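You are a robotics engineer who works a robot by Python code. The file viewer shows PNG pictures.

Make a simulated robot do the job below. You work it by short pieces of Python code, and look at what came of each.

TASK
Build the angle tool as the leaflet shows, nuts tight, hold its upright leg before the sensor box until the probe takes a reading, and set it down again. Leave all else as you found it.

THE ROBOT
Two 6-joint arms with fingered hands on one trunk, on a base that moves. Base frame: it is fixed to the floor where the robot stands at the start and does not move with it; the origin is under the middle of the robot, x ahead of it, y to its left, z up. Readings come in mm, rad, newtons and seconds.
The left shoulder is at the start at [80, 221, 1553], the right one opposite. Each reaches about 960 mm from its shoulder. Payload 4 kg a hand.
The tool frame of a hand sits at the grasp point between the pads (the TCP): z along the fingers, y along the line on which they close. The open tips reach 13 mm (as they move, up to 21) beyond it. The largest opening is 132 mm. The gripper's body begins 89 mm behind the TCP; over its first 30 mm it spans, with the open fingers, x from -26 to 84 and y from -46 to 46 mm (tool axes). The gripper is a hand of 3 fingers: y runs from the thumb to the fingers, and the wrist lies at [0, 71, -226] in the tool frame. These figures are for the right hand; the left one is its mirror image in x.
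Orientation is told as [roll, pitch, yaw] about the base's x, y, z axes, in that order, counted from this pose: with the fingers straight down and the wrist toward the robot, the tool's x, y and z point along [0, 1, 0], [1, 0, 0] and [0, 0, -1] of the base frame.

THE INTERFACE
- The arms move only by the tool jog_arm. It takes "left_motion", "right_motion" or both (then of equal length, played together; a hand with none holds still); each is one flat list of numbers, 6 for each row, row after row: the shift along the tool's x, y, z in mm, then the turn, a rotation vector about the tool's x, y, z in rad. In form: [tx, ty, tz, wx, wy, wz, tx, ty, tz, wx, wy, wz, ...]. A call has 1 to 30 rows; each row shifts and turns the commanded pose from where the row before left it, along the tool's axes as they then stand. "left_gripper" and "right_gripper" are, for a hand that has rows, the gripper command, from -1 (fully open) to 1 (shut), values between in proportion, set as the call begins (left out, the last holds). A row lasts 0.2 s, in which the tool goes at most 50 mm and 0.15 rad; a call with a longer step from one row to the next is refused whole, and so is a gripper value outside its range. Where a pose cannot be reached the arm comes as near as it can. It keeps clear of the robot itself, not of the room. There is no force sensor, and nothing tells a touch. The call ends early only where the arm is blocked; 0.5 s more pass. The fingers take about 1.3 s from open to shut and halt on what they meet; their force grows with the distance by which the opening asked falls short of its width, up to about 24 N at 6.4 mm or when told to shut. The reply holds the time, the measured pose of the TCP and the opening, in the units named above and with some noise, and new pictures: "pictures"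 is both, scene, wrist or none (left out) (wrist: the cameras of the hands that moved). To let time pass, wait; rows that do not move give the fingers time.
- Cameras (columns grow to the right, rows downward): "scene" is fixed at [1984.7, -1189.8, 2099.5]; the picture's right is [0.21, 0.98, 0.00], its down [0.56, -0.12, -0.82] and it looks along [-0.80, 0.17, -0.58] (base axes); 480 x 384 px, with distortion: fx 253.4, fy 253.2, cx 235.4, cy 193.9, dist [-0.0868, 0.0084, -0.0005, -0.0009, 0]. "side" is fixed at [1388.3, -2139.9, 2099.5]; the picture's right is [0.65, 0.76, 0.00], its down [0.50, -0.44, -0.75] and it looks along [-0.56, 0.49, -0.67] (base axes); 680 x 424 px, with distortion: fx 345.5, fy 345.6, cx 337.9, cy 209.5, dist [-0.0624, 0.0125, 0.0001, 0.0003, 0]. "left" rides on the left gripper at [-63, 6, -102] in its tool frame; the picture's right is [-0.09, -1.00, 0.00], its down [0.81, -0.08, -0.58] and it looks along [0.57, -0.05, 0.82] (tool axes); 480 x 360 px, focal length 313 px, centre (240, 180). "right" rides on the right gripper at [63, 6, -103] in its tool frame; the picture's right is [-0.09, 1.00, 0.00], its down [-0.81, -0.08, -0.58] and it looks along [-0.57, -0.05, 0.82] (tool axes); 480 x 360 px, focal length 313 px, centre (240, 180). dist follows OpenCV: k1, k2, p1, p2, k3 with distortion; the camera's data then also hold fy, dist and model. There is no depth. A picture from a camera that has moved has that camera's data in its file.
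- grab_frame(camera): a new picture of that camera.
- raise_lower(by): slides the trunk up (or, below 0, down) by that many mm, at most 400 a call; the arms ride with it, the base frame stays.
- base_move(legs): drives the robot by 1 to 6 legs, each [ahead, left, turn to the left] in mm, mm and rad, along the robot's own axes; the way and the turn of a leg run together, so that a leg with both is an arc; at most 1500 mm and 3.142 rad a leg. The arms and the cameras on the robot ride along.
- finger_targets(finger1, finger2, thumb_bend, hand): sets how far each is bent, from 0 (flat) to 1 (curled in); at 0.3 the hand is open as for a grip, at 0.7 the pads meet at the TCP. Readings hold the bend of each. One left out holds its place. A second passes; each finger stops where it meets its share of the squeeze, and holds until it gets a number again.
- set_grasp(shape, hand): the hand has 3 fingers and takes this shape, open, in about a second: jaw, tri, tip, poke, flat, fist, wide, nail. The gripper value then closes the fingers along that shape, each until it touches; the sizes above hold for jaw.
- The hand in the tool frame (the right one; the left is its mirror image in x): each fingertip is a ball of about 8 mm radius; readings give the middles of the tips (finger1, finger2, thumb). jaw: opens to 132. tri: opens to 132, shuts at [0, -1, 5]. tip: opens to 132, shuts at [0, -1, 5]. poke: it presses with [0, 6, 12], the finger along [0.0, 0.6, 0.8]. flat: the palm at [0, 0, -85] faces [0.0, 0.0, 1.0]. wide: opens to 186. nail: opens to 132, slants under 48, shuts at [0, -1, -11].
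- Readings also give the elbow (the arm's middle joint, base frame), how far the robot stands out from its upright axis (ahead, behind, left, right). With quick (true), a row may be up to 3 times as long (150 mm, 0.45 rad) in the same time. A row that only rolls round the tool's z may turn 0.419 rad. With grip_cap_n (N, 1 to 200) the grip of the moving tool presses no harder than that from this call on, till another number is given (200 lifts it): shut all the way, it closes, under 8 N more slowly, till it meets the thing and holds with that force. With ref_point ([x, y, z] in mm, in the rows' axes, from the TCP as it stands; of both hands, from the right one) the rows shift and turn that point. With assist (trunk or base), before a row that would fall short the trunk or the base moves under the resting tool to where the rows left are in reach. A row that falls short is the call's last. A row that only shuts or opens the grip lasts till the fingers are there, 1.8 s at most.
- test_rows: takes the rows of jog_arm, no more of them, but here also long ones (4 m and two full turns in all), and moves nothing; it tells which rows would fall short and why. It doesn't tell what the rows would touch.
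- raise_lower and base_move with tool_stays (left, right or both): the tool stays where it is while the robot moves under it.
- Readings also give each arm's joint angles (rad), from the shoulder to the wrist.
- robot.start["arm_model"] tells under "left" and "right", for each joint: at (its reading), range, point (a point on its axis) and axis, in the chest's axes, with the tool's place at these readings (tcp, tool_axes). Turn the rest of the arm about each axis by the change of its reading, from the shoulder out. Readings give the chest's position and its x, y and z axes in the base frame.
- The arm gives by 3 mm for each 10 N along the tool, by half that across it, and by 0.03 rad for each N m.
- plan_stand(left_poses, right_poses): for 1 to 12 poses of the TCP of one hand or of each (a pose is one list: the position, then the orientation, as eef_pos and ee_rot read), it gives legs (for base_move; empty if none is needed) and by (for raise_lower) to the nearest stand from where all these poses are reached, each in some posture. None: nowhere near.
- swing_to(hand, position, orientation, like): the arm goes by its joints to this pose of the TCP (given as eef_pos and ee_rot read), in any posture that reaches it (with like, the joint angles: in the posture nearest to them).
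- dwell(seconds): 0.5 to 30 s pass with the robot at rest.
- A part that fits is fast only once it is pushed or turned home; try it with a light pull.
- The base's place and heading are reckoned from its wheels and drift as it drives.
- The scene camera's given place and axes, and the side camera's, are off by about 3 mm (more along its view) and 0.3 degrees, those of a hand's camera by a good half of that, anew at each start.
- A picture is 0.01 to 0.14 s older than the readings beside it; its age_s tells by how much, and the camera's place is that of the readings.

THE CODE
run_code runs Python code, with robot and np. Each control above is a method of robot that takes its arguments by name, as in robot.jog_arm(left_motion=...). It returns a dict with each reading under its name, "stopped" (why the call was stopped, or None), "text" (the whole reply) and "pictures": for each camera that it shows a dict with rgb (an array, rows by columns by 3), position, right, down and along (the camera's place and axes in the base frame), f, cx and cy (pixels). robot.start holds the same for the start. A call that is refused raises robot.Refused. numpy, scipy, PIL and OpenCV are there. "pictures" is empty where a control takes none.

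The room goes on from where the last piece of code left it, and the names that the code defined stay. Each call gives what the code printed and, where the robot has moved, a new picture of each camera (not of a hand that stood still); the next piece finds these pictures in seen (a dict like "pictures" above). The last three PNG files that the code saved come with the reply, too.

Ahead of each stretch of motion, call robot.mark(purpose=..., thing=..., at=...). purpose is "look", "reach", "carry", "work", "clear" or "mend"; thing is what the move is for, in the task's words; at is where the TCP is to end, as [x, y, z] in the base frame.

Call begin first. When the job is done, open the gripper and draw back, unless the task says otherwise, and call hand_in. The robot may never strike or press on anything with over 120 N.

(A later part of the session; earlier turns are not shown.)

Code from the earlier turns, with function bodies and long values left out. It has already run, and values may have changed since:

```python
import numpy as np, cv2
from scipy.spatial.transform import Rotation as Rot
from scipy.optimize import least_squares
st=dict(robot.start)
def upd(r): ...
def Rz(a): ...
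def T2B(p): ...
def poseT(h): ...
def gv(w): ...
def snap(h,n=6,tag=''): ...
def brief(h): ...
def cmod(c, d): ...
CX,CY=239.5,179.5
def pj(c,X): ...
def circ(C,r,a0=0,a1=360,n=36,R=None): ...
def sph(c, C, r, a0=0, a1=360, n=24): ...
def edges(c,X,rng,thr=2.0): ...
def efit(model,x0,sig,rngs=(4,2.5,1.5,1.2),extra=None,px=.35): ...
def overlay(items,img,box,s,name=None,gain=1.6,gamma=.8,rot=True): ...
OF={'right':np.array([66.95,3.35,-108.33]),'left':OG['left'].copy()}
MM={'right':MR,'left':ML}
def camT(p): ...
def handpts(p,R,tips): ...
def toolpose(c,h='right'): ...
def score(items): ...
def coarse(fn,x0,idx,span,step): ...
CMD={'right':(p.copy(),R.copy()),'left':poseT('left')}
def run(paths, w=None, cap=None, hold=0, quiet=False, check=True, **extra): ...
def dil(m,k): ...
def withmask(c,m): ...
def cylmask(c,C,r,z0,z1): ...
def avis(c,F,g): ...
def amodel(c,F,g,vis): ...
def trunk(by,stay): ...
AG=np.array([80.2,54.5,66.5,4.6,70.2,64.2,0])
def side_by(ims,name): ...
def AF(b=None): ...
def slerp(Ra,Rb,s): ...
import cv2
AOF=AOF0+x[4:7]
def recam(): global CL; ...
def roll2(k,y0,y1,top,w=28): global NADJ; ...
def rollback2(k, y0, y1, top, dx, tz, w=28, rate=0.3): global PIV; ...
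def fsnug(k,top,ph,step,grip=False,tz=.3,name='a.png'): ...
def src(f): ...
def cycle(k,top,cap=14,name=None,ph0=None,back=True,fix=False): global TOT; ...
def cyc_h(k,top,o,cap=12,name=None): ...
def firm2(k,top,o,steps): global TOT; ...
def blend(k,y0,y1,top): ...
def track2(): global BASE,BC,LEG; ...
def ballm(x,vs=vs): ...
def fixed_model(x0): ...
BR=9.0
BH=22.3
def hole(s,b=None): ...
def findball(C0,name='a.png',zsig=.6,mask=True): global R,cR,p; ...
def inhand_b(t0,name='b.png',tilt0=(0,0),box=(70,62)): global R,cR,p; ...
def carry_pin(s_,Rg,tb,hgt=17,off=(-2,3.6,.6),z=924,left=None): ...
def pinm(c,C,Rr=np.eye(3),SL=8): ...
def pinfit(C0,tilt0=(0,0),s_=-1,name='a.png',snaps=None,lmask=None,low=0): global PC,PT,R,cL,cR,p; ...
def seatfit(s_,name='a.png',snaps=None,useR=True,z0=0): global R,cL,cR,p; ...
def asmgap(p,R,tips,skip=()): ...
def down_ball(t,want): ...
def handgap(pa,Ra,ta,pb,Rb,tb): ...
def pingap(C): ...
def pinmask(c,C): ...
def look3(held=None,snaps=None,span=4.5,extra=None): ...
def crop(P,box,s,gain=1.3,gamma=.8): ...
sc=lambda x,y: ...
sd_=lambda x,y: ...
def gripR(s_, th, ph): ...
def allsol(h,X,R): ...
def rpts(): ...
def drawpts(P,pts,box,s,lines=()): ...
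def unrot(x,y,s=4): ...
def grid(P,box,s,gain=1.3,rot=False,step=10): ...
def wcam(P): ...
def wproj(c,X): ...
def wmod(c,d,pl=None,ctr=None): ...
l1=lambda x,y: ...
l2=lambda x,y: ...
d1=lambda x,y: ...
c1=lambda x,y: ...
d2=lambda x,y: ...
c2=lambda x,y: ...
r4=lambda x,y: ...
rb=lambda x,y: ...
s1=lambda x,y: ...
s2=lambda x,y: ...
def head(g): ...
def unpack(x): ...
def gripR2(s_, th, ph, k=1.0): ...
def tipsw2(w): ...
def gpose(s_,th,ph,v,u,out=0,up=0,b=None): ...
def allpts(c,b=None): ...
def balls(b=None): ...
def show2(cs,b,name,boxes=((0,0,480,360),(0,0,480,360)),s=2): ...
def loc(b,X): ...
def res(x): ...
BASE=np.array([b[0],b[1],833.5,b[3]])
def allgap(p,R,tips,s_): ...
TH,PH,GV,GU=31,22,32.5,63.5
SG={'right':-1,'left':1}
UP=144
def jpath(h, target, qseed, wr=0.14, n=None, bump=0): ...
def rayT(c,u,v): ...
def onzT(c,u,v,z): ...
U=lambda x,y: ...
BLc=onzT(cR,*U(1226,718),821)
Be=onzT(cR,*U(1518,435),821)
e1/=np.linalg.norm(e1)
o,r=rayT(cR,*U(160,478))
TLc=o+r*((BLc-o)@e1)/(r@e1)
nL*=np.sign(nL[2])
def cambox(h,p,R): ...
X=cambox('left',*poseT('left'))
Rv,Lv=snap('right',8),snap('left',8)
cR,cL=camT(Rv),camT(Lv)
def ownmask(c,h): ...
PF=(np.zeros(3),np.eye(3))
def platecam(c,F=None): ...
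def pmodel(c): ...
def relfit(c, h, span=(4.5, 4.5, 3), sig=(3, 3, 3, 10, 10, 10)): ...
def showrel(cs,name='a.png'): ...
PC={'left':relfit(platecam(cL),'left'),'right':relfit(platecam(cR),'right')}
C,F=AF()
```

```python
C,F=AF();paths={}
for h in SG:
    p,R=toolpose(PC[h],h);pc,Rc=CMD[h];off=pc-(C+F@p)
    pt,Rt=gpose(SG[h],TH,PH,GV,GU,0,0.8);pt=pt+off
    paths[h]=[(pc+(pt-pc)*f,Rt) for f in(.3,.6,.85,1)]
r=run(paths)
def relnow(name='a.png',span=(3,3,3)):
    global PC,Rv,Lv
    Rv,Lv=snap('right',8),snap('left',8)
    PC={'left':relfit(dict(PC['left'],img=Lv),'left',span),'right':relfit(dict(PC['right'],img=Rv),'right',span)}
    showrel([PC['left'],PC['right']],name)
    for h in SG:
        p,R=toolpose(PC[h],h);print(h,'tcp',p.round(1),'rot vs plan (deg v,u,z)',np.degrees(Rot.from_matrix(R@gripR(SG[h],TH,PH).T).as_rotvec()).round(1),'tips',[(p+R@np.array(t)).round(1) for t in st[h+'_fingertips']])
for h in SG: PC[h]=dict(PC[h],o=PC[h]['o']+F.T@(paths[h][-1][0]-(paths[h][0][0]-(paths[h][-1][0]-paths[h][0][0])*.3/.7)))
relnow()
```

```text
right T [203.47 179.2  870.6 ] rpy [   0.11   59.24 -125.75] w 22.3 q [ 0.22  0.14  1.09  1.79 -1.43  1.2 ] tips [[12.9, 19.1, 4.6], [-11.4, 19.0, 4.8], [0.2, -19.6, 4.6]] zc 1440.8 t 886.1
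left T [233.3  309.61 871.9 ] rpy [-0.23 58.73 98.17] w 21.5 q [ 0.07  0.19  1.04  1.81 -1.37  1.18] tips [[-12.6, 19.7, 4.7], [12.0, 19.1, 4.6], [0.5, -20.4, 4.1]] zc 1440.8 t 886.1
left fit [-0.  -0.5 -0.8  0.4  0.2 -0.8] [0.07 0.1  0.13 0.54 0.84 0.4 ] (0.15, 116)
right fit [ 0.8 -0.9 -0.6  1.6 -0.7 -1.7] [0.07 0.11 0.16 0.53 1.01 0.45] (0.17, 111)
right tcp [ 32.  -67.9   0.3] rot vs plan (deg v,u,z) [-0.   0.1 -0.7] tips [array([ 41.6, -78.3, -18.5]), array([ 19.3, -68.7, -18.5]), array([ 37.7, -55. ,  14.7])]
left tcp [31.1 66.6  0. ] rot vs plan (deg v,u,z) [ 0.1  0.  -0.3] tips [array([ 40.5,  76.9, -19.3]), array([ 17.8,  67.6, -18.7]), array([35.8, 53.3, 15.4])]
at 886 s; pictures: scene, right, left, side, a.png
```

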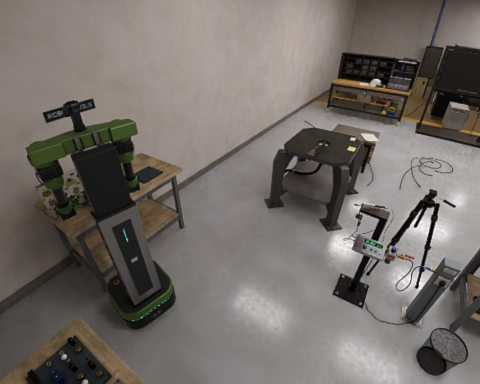

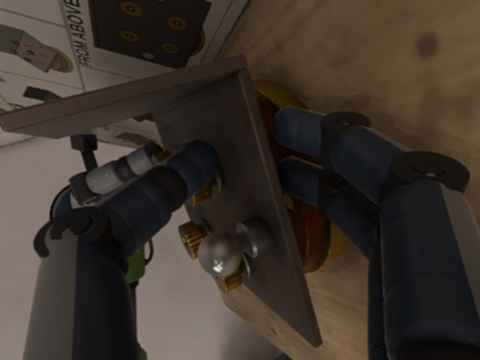

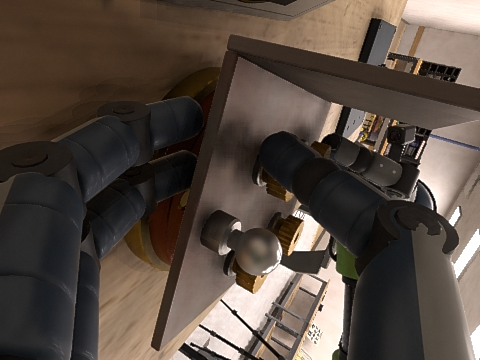

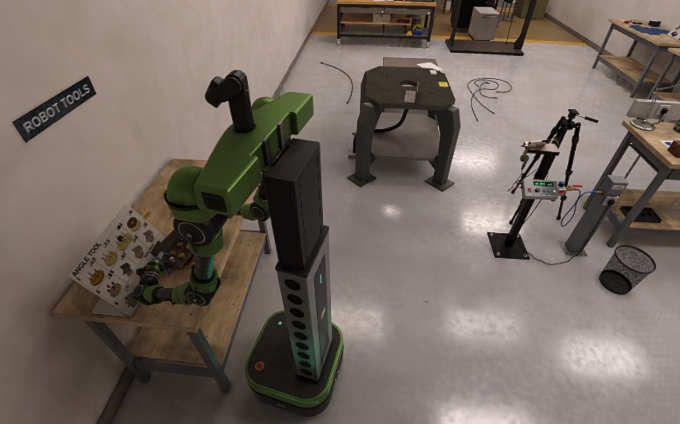

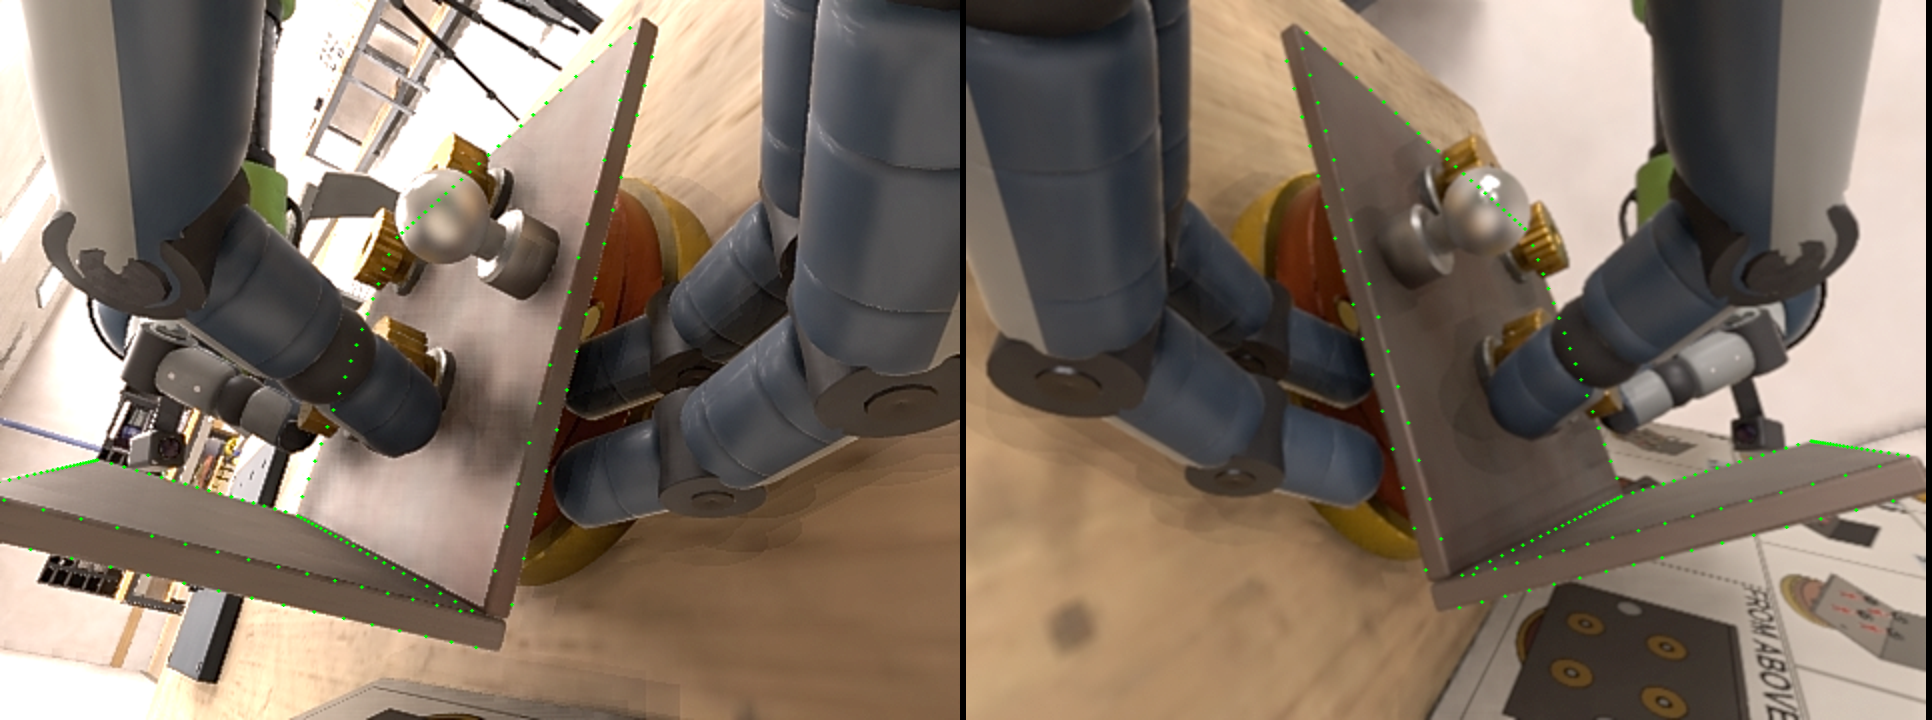

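```python
C,F=AF()
r=run({'right':[(CMD['right'][0]+F@np.array([0,2.8,.3]),CMD['right'][1])],'left':[(CMD['left'][0]+F@np.array([.7,-1.5,.5]),CMD['left'][1])]},quiet=True)
r=upd(robot.jog_arm(left_motion=[0.]*6,right_motion=[0.]*6,left_gripper=1,right_gripper=1,grip_cap_n=200,pictures='none'))
for h in SG: brief(h)
relnow()
```

```text
right T [201.78 178.89 874.6 ] rpy [   0.57   59.36 -125.75] w 0.0 q [ 0.23  0.14  1.1   1.79 -1.43  1.21] tips [[12.3, 10.5, 6.3], [-12.5, 8.5, 6.6], [0.1, -1.1, -1.1]] zc 1441.4 t 888.3
left T [234.41 310.89 875.5 ] rpy [-0.8  59.07 98.23] w 1.2 q [ 0.07  0.18  1.05  1.82 -1.36  1.18] tips [[-11.9, 11.5, 6.0], [11.9, 11.1, 6.6], [0.4, 1.5, -3.4]] zc 1441.4 t 888.3
left fit [ 1.2  0.5  0.6 -4.9 -5.4 -1.7] [0.09 0.24 0.26 0.86 1.27 0.76] (0.23, 68)
right fit [ 1.8  1.7  5.2 -3.5 12.5 -9.6] [0.1  0.17 0.17 0.7  1.2  0.48] (0.16, 79)
right tcp [ 33.1 -67.    4.3] rot vs plan (deg v,u,z) [-0.5 -0.3 -0.1] tips [array([ 44.6, -71.7,  -7.8]), array([ 22. , -61.2,  -6.5]), array([ 33. , -67.3,   5.8])]
left tcp [31.5 67.5  0.3] rot vs plan (deg v,u,z) [ 0.3  0.2 -0.7] tips [array([ 42.3,  72.6, -12.7]), array([ 20.4,  63.2, -12.7]), array([29.8, 70.7,  0.7])]
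at 889 s; pictures: scene, right, left, side, a.png
```

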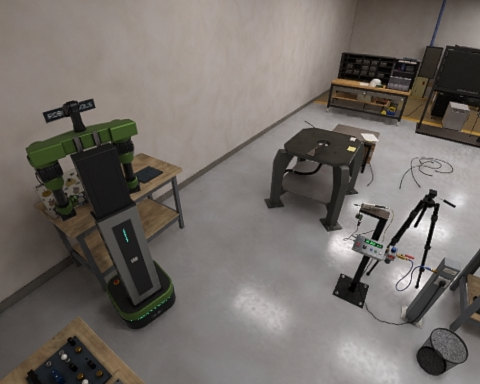

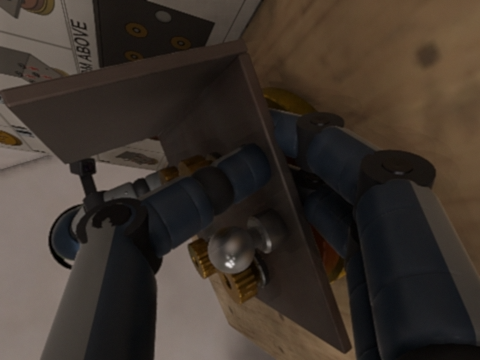

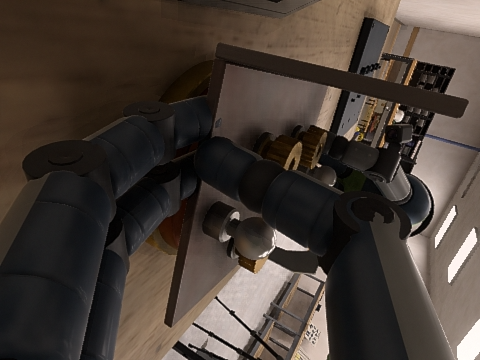

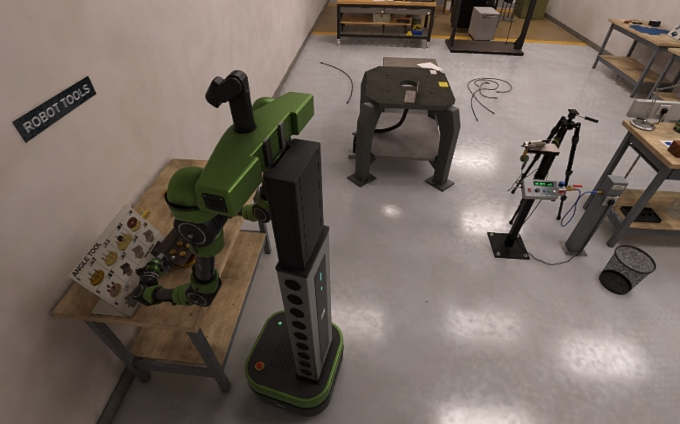

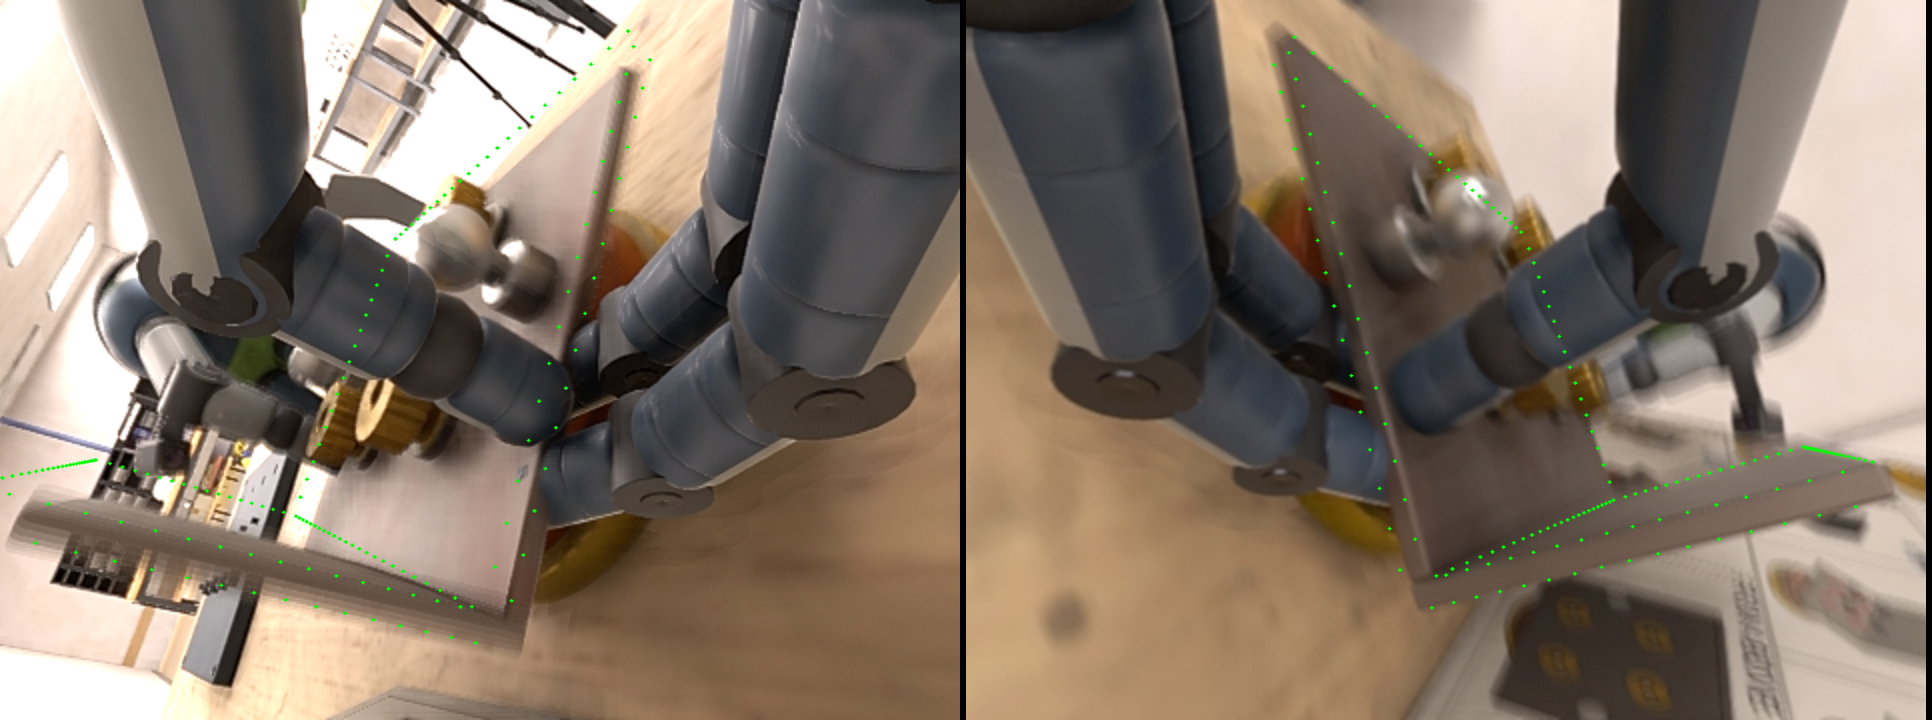

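```python
a1=robot.grab_frame(camera='left');a2=robot.grab_frame(camera='right')
print(a2['text'][:1500])
upd(a2)
side_by([crop(a1['pictures']['left'],(0,0,480,360),2,1.8),crop(a2['pictures']['right'],(0,0,480,360),2,2.0)],'a.png')
```

```text
taken
at 892 s; pictures: a.png
```

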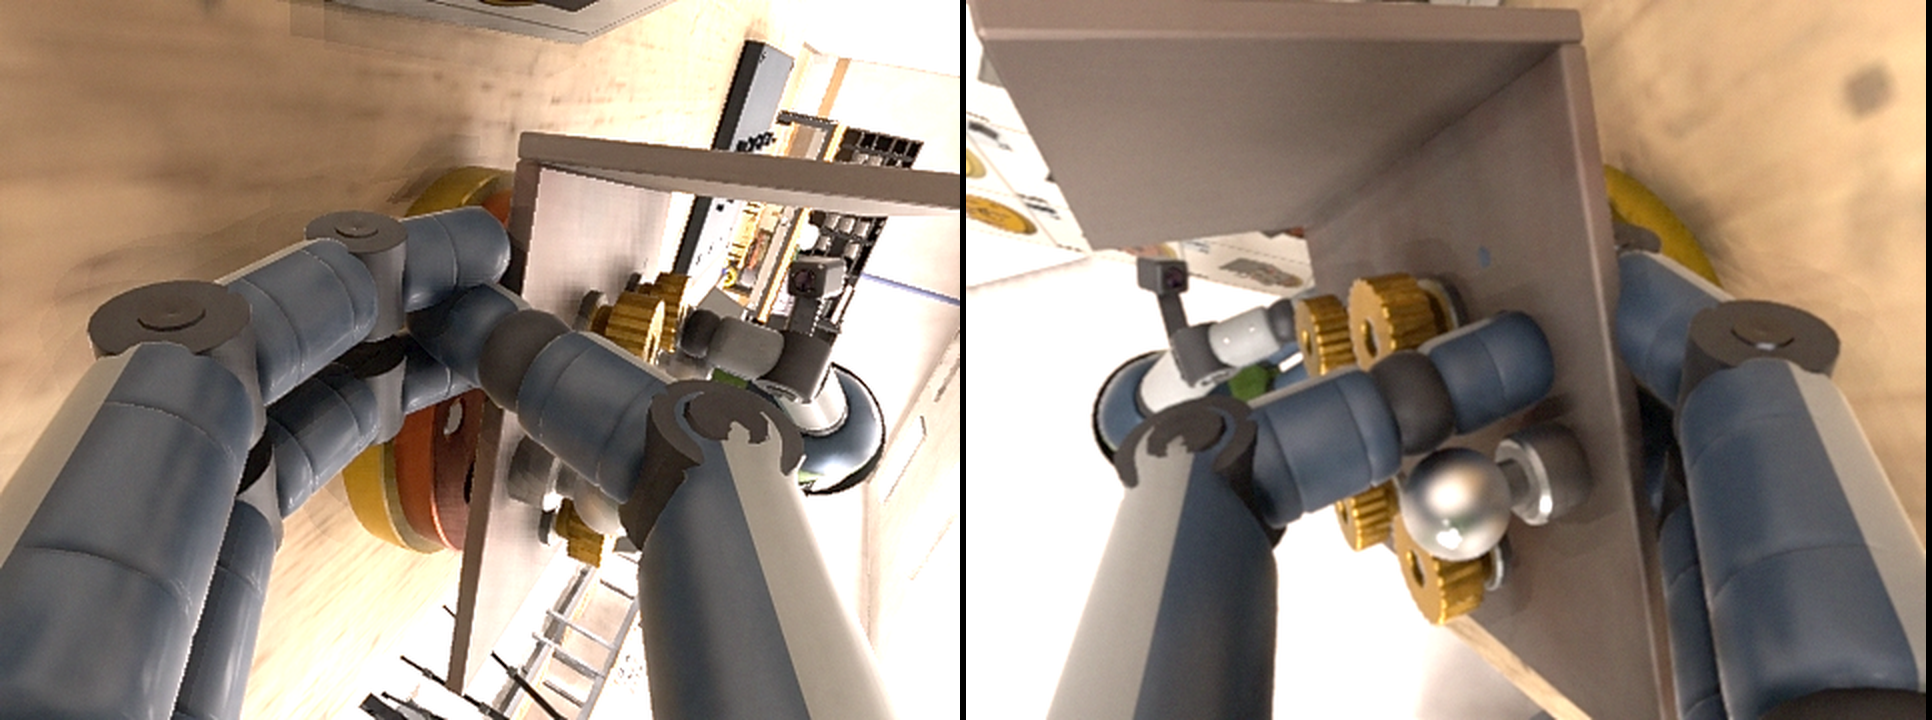

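```python
r=upd(robot.dwell(seconds=0.5))
for h in SG: brief(h);print(st[h+'_bend'],(F.T@(poseT(h)[0]-CMD[h][0])).round(1))
Rv,Lv=snap('right',6),snap('left',6)
side_by([crop(Lv,(0,0,480,360),2,1.8),crop(Rv,(0,0,480,360),2,2.0)],'a.png')
```

```text
right T [204.73 180.63 879.9 ] rpy [   2.06   61.25 -124.37] w 6.5 q [ 0.22  0.14  1.09  1.83 -1.44  1.18] tips [[11.5, 11.9, 7.1], [-12.0, 9.7, 5.7], [-0.3, 10.3, -14.3]] zc 1440.8 t 895.1
[0.67, 0.69, 1.0] [ 0.6 -2.7  8.4]
left T [233.7  306.57 870.1 ] rpy [-0.86 58.56 97.94] w 0.0 q [ 0.06  0.18  1.04  1.81 -1.36  1.17] tips [[-12.0, 1.1, 4.0], [11.4, 1.2, 3.6], [-0.3, 2.1, 1.1]] zc 1440.8 t 895.1
[0.73, 0.73, 0.7] [-0.9 -2.7 -1.8]
at 896 s; pictures: scene, right, left, side, a.png
```

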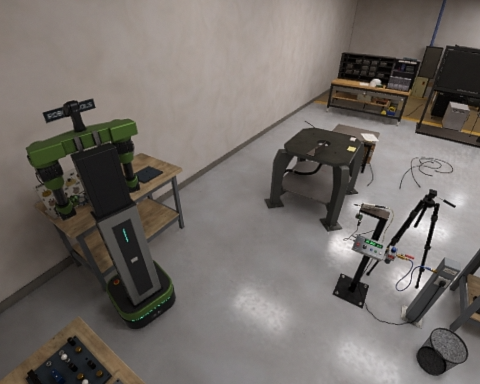

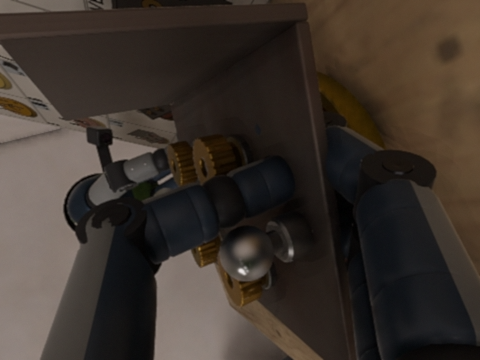

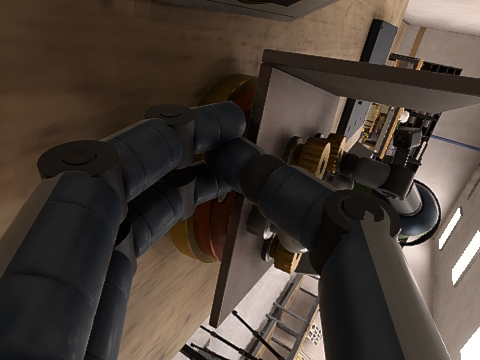

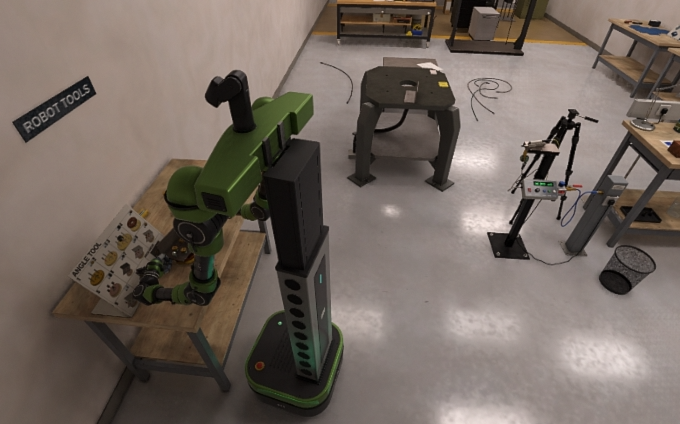

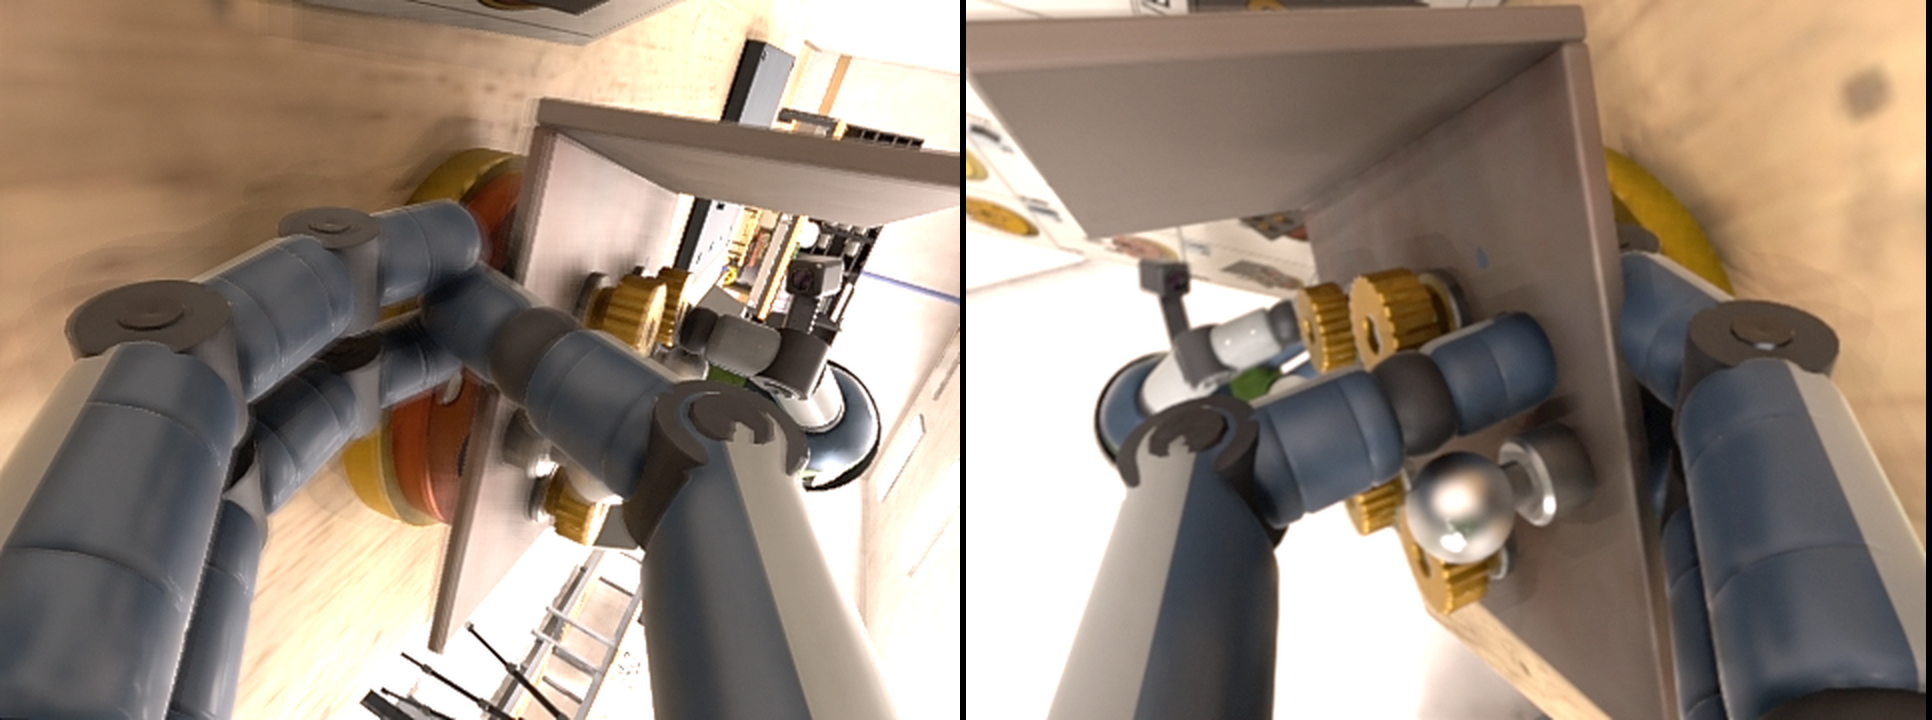

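```python
def hout(h): z=CMD[h][1][:,2]*[1,1,0];return -z/np.linalg.norm(z)
robot.mark(purpose='mend',thing='angle tool',at=[float(x) for x in T2B(CMD['right'][0]+hout('right')*15)])
pl_=[(CMD['left'][0]+hout('left')*d,CMD['left'][1]) for d in(10,18,22,22)]
pr_=[(CMD['right'][0]+hout('right')*d+[0,0,1],CMD['right'][1]) for d in(0,0,7,15)]
r=run({'left':pl_,'right':pr_},w={'right':18},check=False)
r=upd(robot.jog_arm(left_motion=[0.]*6,left_gripper=gv(22),pictures='none'))
for h in SG: brief(h);print(st[h+'_bend'],(F.T@(poseT(h)[0]-CMD[h][0])).round(1))
Rv,Lv=snap('right',6),snap('left',6)
side_by([crop(Lv,(0,0,480,360),2,1.8),crop(Rv,(0,0,480,360),2,2.0)],'a.png')
```

```text
left T [229.47 330.2  870.7 ] rpy [-0.11 58.73 98.12] w 0.0 q [ 0.12  0.17  1.07  1.79 -1.41  1.2 ] tips [[-12.0, -1.2, 3.3], [12.2, -1.8, 3.0], [-0.8, 2.2, 1.5]] zc 1440.7 t 897.0
right T [193.92 169.52 873.  ] rpy [   0.23   59.3  -125.64] w 17.5 q [ 0.25  0.13  1.12  1.78 -1.46  1.22] tips [[11.4, 17.4, 5.6], [-11.7, 18.2, 4.8], [-0.2, -13.1, 1.8]] zc 1440.7 t 897.0
right T [193.64 169.51 873.1 ] rpy [   0.11   59.3  -125.75] w 17.8 q [ 0.26  0.13  1.12  1.78 -1.46  1.22] tips [[11.4, 17.4, 5.6], [-11.8, 17.7, 5.1], [-0.2, -17.3, 4.3]] zc 1440.7 t 898.5
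[0.64, 0.64, 0.64] [-1.9 -2.3  0.6]
left T [229.68 330.56 870.9 ] rpy [-0.11 58.73 98.17] w 22.0 q [ 0.12  0.17  1.07  1.79 -1.41  1.2 ] tips [[-11.7, 19.2, 5.4], [11.6, 18.9, 5.4], [0.2, -20.0, 4.2]] zc 1440.7 t 898.5
[0.63, 0.63, 0.63] [-2.3 -0.7 -1. ]
at 899 s; pictures: scene, right, left, side, a.png
```

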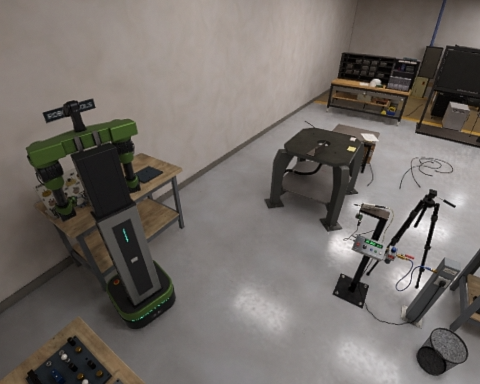

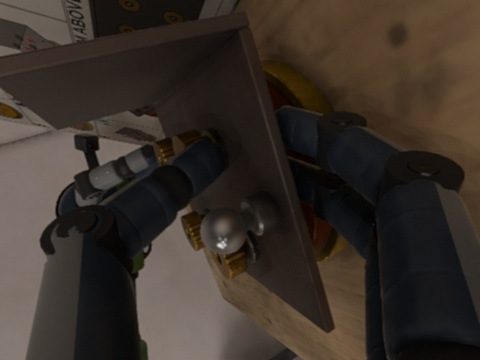

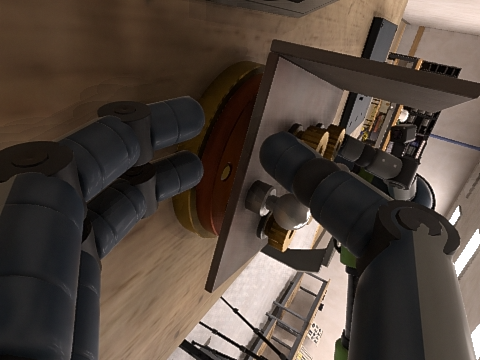

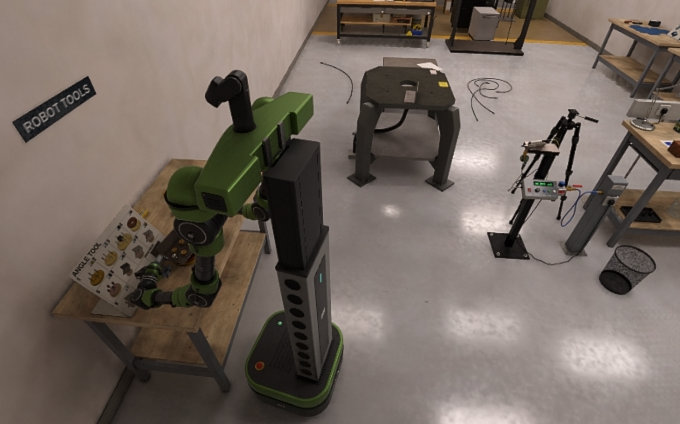

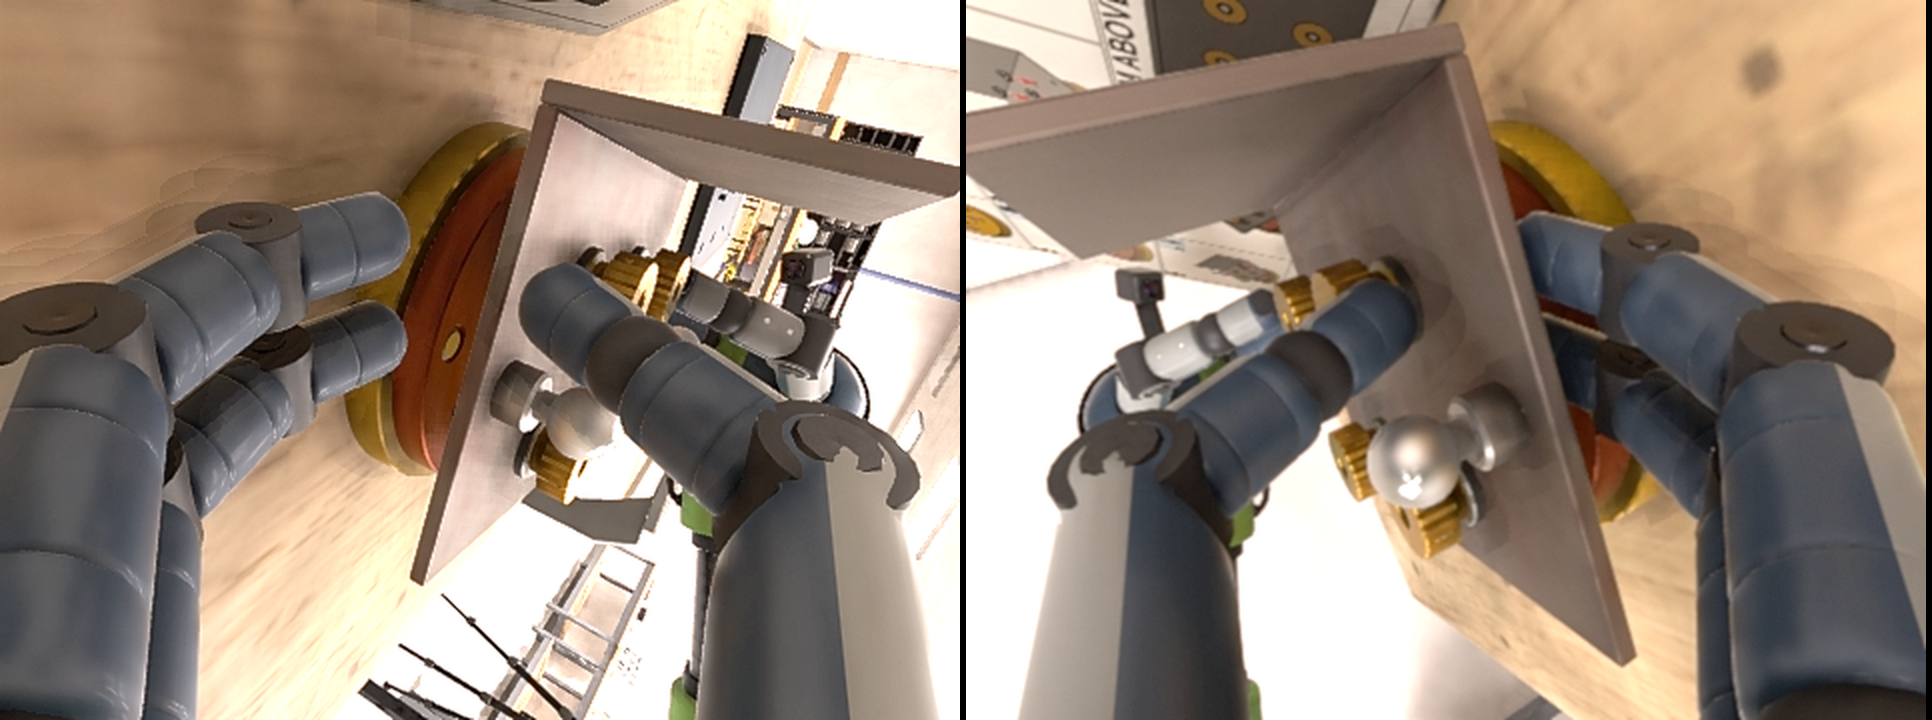

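```python
def pnp(c,obs):
    f=lambda d:np.concatenate([pj(cmod(c,d),np.array(X,float))[0]-(np.array(u)/2-.5) for X,u in obs])
    so=least_squares(f,np.zeros(6));print(so.fun.round(1));return cmod(c,so.x)
cR,cL=camT(Rv),camT(Lv)
PC['left']=pnp(platecam(cL),[((71.1,80.2,-4.6),(546,80)),((66.5,80.2,0),(556,108)),((-54.5,80.2,0),(424,584)),((66.5,-80.2,0),(688,180)),((66.5,-80.2,70.2),(880,222)),((0,64.2,22.3),(583,422))])
PC['right']=pnp(platecam(cR),[((71.1,-80.2,-4.6),(496,25)),((66.5,-80.2,0),(484,58)),((-54.5,-80.2,0),(654,665)),((66.5,80.2,0),(306,207)),((66.5,80.2,70.2),(111,256)),((0,-64.2,22.3),(447,462))])
relnow(span=(1.5,1.5,1.5))
def plate_from(h,pose=None):
    p,R=toolpose(PC[h],h);pc,Rc=pose or poseT(h);Fm=Rc@R.T;return pc-Fm@p,Fm
for h in SG:
    for nm,ps in(('read',None),('cmd',CMD[h])):
        C1,F1=plate_from(h,ps);print(h,nm,C1.round(1),np.degrees(Rot.from_matrix(F1).as_euler('xyz')).round(2))
print(AF()[0],BASE[3]+90.68)
```

```text
[-1.2 -0.1  0.5 -0.1  0.2  0.7  3.4 -1.1 -2.6  0.9  0.4 -0.3]
[ 0.7  0.1 -1.   0.4 -0.2  1.2 -1.1 -1.1  0.5  0.7  0.8 -1.6]
left fit [-0.9  1.1 -0.8  8.  14.3  1.2] [0.14 0.16 0.18 0.65 1.02 0.47] (0.17, 111)
right fit [ -1.   -1.1  -1.7   4.  -10.7   6.1] [0.08 0.1  0.14 0.6  0.85 0.41] (0.14, 107)
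right tcp [ 21.  -62.8   2.5] rot vs plan (deg v,u,z) [-0.   0.2 -2.9] tips [array([ 29.5, -71.4, -15.3]), array([  8.2, -62.1, -15.2]), array([ 26.1, -51.3,  15.1])]
left tcp [ 25.7 103.4   1.9] rot vs plan (deg v,u,z) [ 0.4 -0.2 -2.7] tips [array([ 35. , 112.3, -17.2]), array([ 13.1, 104.5, -17.1]), array([30. , 90.1, 16.8])]
right read [185.  235.1 870.8] [  0.28  -0.37 -10.95]
right cmd [187.3 236.9 870. ] [  0.03  -0.19 -10.88]
left read [184.8 234.  869.2] [ -0.08   0.2  -11.  ]
left cmd [187.  234.2 870.7] [ -0.36   0.17 -11.05]
[188.5  254.12 870.7 ] -13.77959160050277
at 901 s; pictures: a.png
```

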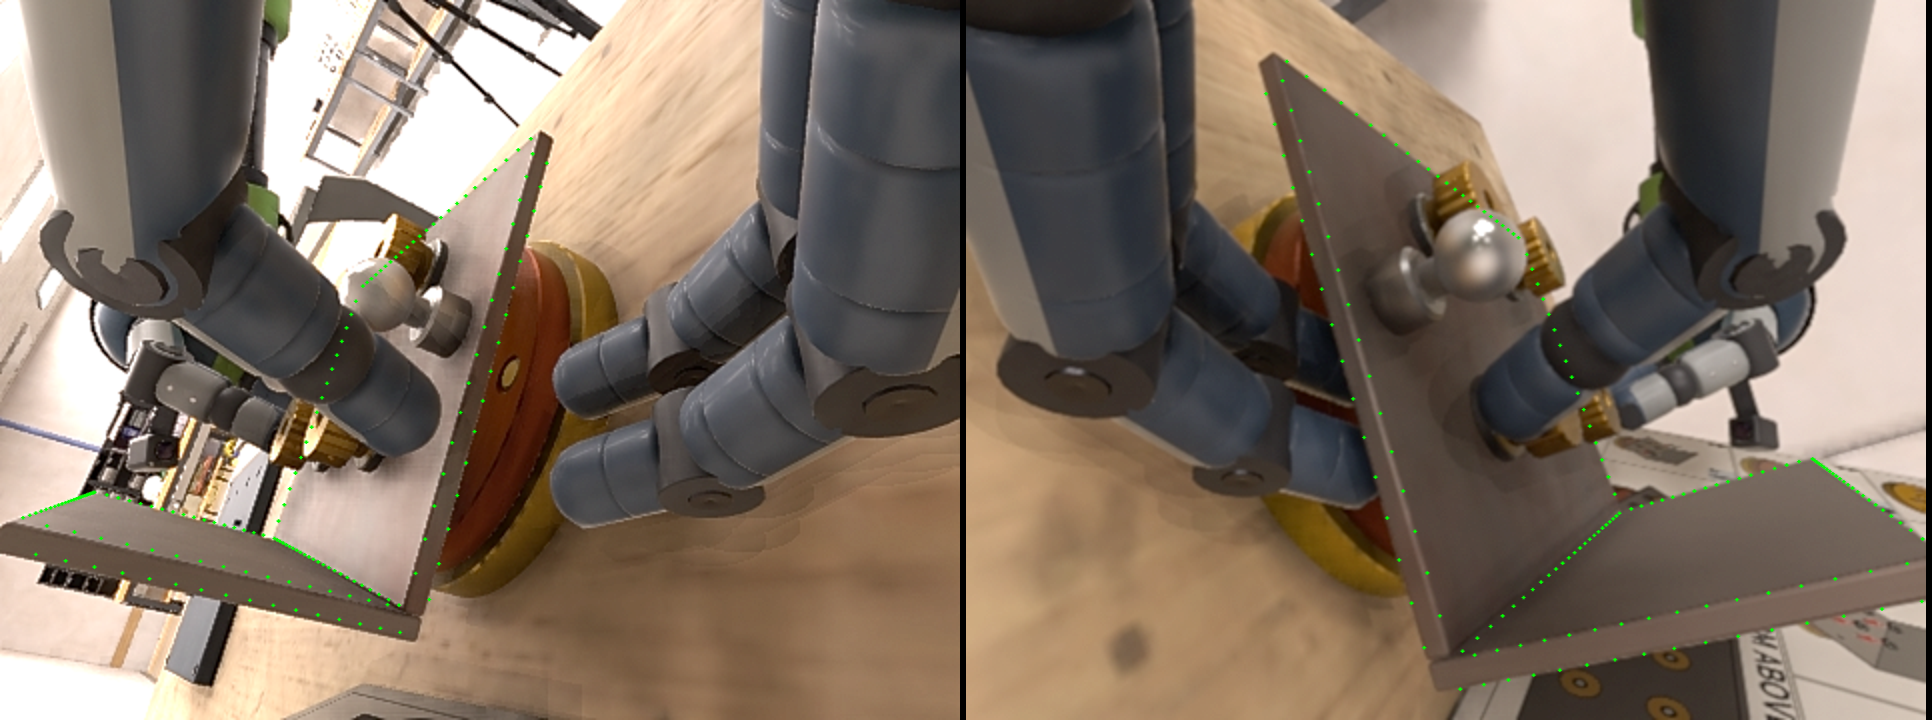

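```python
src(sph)
def pinfit(h,s_=None):
    c=PC[h];s_=s_ or SG[h];cm=withmask(c,ownmask(c,h))
    f=lambda x:[(cm,sph(cm,np.array([x[0],s_*64.2+x[1],x[2]]),BR))]
    x,sd,q=efit(f,[0,0,BH],(.3,.3,3),(3,2,1.5));print(h,'ball',x.round(2),q);return f(x)
ims=[]
for h in('left','right'):
    it=pinfit(h)+[(PC[h],circ(np.array([0,SG[h]*64.2,0]),8,n=24)),(PC[h],circ(np.array([0,SG[h]*64.2,8]),8,n=24))]
    u,v=pj(PC[h],[0,SG[h]*64.2,12])[0];ims.append(overlay([(PC[h],X) for _,X in it],PC[h]['img'],(u-55,v-45,u+55,v+45),8,gain=2))
side_by(ims,'a.png')
def forkpose(s_,vn=17.5,un=62,z=.5):
    R=gripR(s_,TH,PH);t=R@np.array([12*s_,12.1,5.3]);return np.array([vn-t[0],s_*un-t[1],z]),R
C1,F1=plate_from('right',CMD['right']);BASE=np.array([C1[0]-AOF[0],C1[1]-AOF[1]-1.3,833.3,-10.95-90.68]);C,F=AF()
for s_ in(-1,1):
    p,R=forkpose(s_);print(p.round(1),[(p+R@np.array(t)).round(1) for t in([-12*s_,12.1,5.3],[12*s_,12.1,5.3],[0,-11.3,4])],allgap(C+F@p,F@R,tipsw2(14),s_))
```

```text
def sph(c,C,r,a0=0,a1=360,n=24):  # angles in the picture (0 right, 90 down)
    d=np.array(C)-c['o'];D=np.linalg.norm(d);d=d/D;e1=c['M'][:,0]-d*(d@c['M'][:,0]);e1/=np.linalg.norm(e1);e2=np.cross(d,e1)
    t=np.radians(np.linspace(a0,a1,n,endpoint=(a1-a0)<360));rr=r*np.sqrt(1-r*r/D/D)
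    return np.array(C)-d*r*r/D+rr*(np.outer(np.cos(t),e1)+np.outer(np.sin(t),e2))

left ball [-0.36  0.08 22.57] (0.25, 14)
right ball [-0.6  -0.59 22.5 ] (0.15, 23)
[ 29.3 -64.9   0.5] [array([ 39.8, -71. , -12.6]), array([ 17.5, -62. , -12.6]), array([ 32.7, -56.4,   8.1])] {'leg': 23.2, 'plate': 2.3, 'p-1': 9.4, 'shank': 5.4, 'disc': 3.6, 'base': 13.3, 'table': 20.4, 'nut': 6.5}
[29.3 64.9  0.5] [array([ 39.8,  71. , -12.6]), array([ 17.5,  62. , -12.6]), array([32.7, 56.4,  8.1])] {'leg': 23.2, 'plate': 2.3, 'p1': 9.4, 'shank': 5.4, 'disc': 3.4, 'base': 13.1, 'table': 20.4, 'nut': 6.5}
at 901 s; pictures: a.png
```

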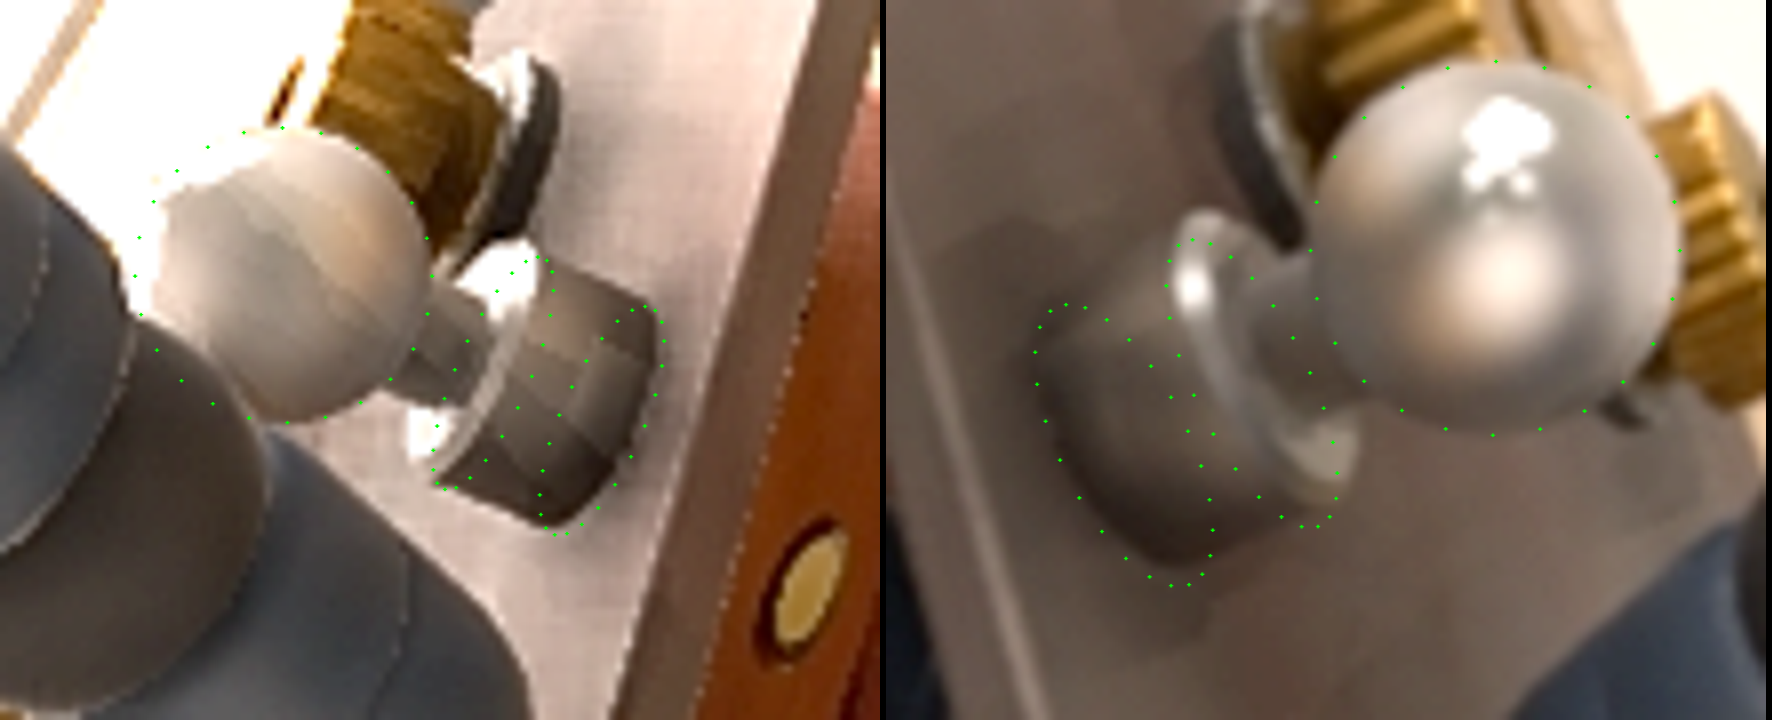

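```python
Fy=Rz(np.radians(-10.97));paths={};dP={}
for h in SG:
    p,R=toolpose(PC[h],h);pt,Rt=forkpose(SG[h]);pc,Rc=CMD[h];dP[h]=pt-p
    pe=pc+Fy@(pt-p);Re=Fy@Rt
    paths[h]=[(pc+(pe-pc)*f,slerp(Rc,Re,min(1,f*1.6))) for f in(.3,.6,.85,1)]
    print(h,dP[h].round(1),[min(allgap(C+F@(p+(pt-p)*f),F@Rt,tipsw2(14),SG[h]).values()) for f in(.3,.6,.85,1)])
robot.mark(purpose='reach',thing='angle tool',at=[float(x) for x in T2B(paths['right'][-1][0])])
r=run(paths,w=14)
for h in SG:
    pt,Rt=forkpose(SG[h]);PC[h]=dict(PC[h],o=pt+Rt@OF[h],M=Rt@MM[h])
relnow()
for h in SG: print(st[h+'_bend'])
```

```text
right [ 8.3 -2.2 -2. ] [-0.4, 1.5, 2.0, 2.3]
left [  3.6 -38.5  -1.4] [4.4, 1.8, 2.1, 2.3]
right T [203.09 166.33 870.7 ] rpy [  -0.11   59.19 -123.23] w 13.2 q [ 0.26  0.2   1.02  1.76 -1.51  1.2 ] tips [[12.5, 15.9, 6.0], [-12.2, 15.3, 4.8], [0.1, -16.2, 4.3]] zc 1440.7 t 901.8
left T [225.08 290.82 869.4 ] rpy [ -0.23  58.9  100.98] w 15.0 q [ 0.01  0.14  1.09  1.85 -1.27  1.16] tips [[-12.8, 14.5, 5.4], [12.1, 14.6, 4.5], [0.1, -16.0, 4.5]] zc 1440.7 t 901.8
left fit [-1.7 -1.6 -1.6  6.1  2.8  0.2] [0.06 0.1  0.16 0.58 1.04 0.39] (0.14, 104)
right fit [ 0.7  0.2 -0.8 -3.6 -1.6  3.7] [0.06 0.12 0.16 0.53 0.97 0.43] (0.13, 108)
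right tcp [ 29.6 -64.6   0. ] rot vs plan (deg v,u,z) [0.1 0.3 0.1] tips [array([ 40. , -72.1, -16.8]), array([ 16.8, -63.5, -15.5]), array([ 34.3, -53.5,  11.7])]
left tcp [28.3 63.2 -1.1] rot vs plan (deg v,u,z) [-0.1 -0.1  0.4] tips [array([ 39.1,  70.6, -16.3]), array([ 15.8,  61.9, -16. ]), array([32.8, 51.9, 10.3])]
[0.65, 0.66, 0.66]
[0.66, 0.66, 0.65]
at 902 s; pictures: scene, right, left, side, a.png
```

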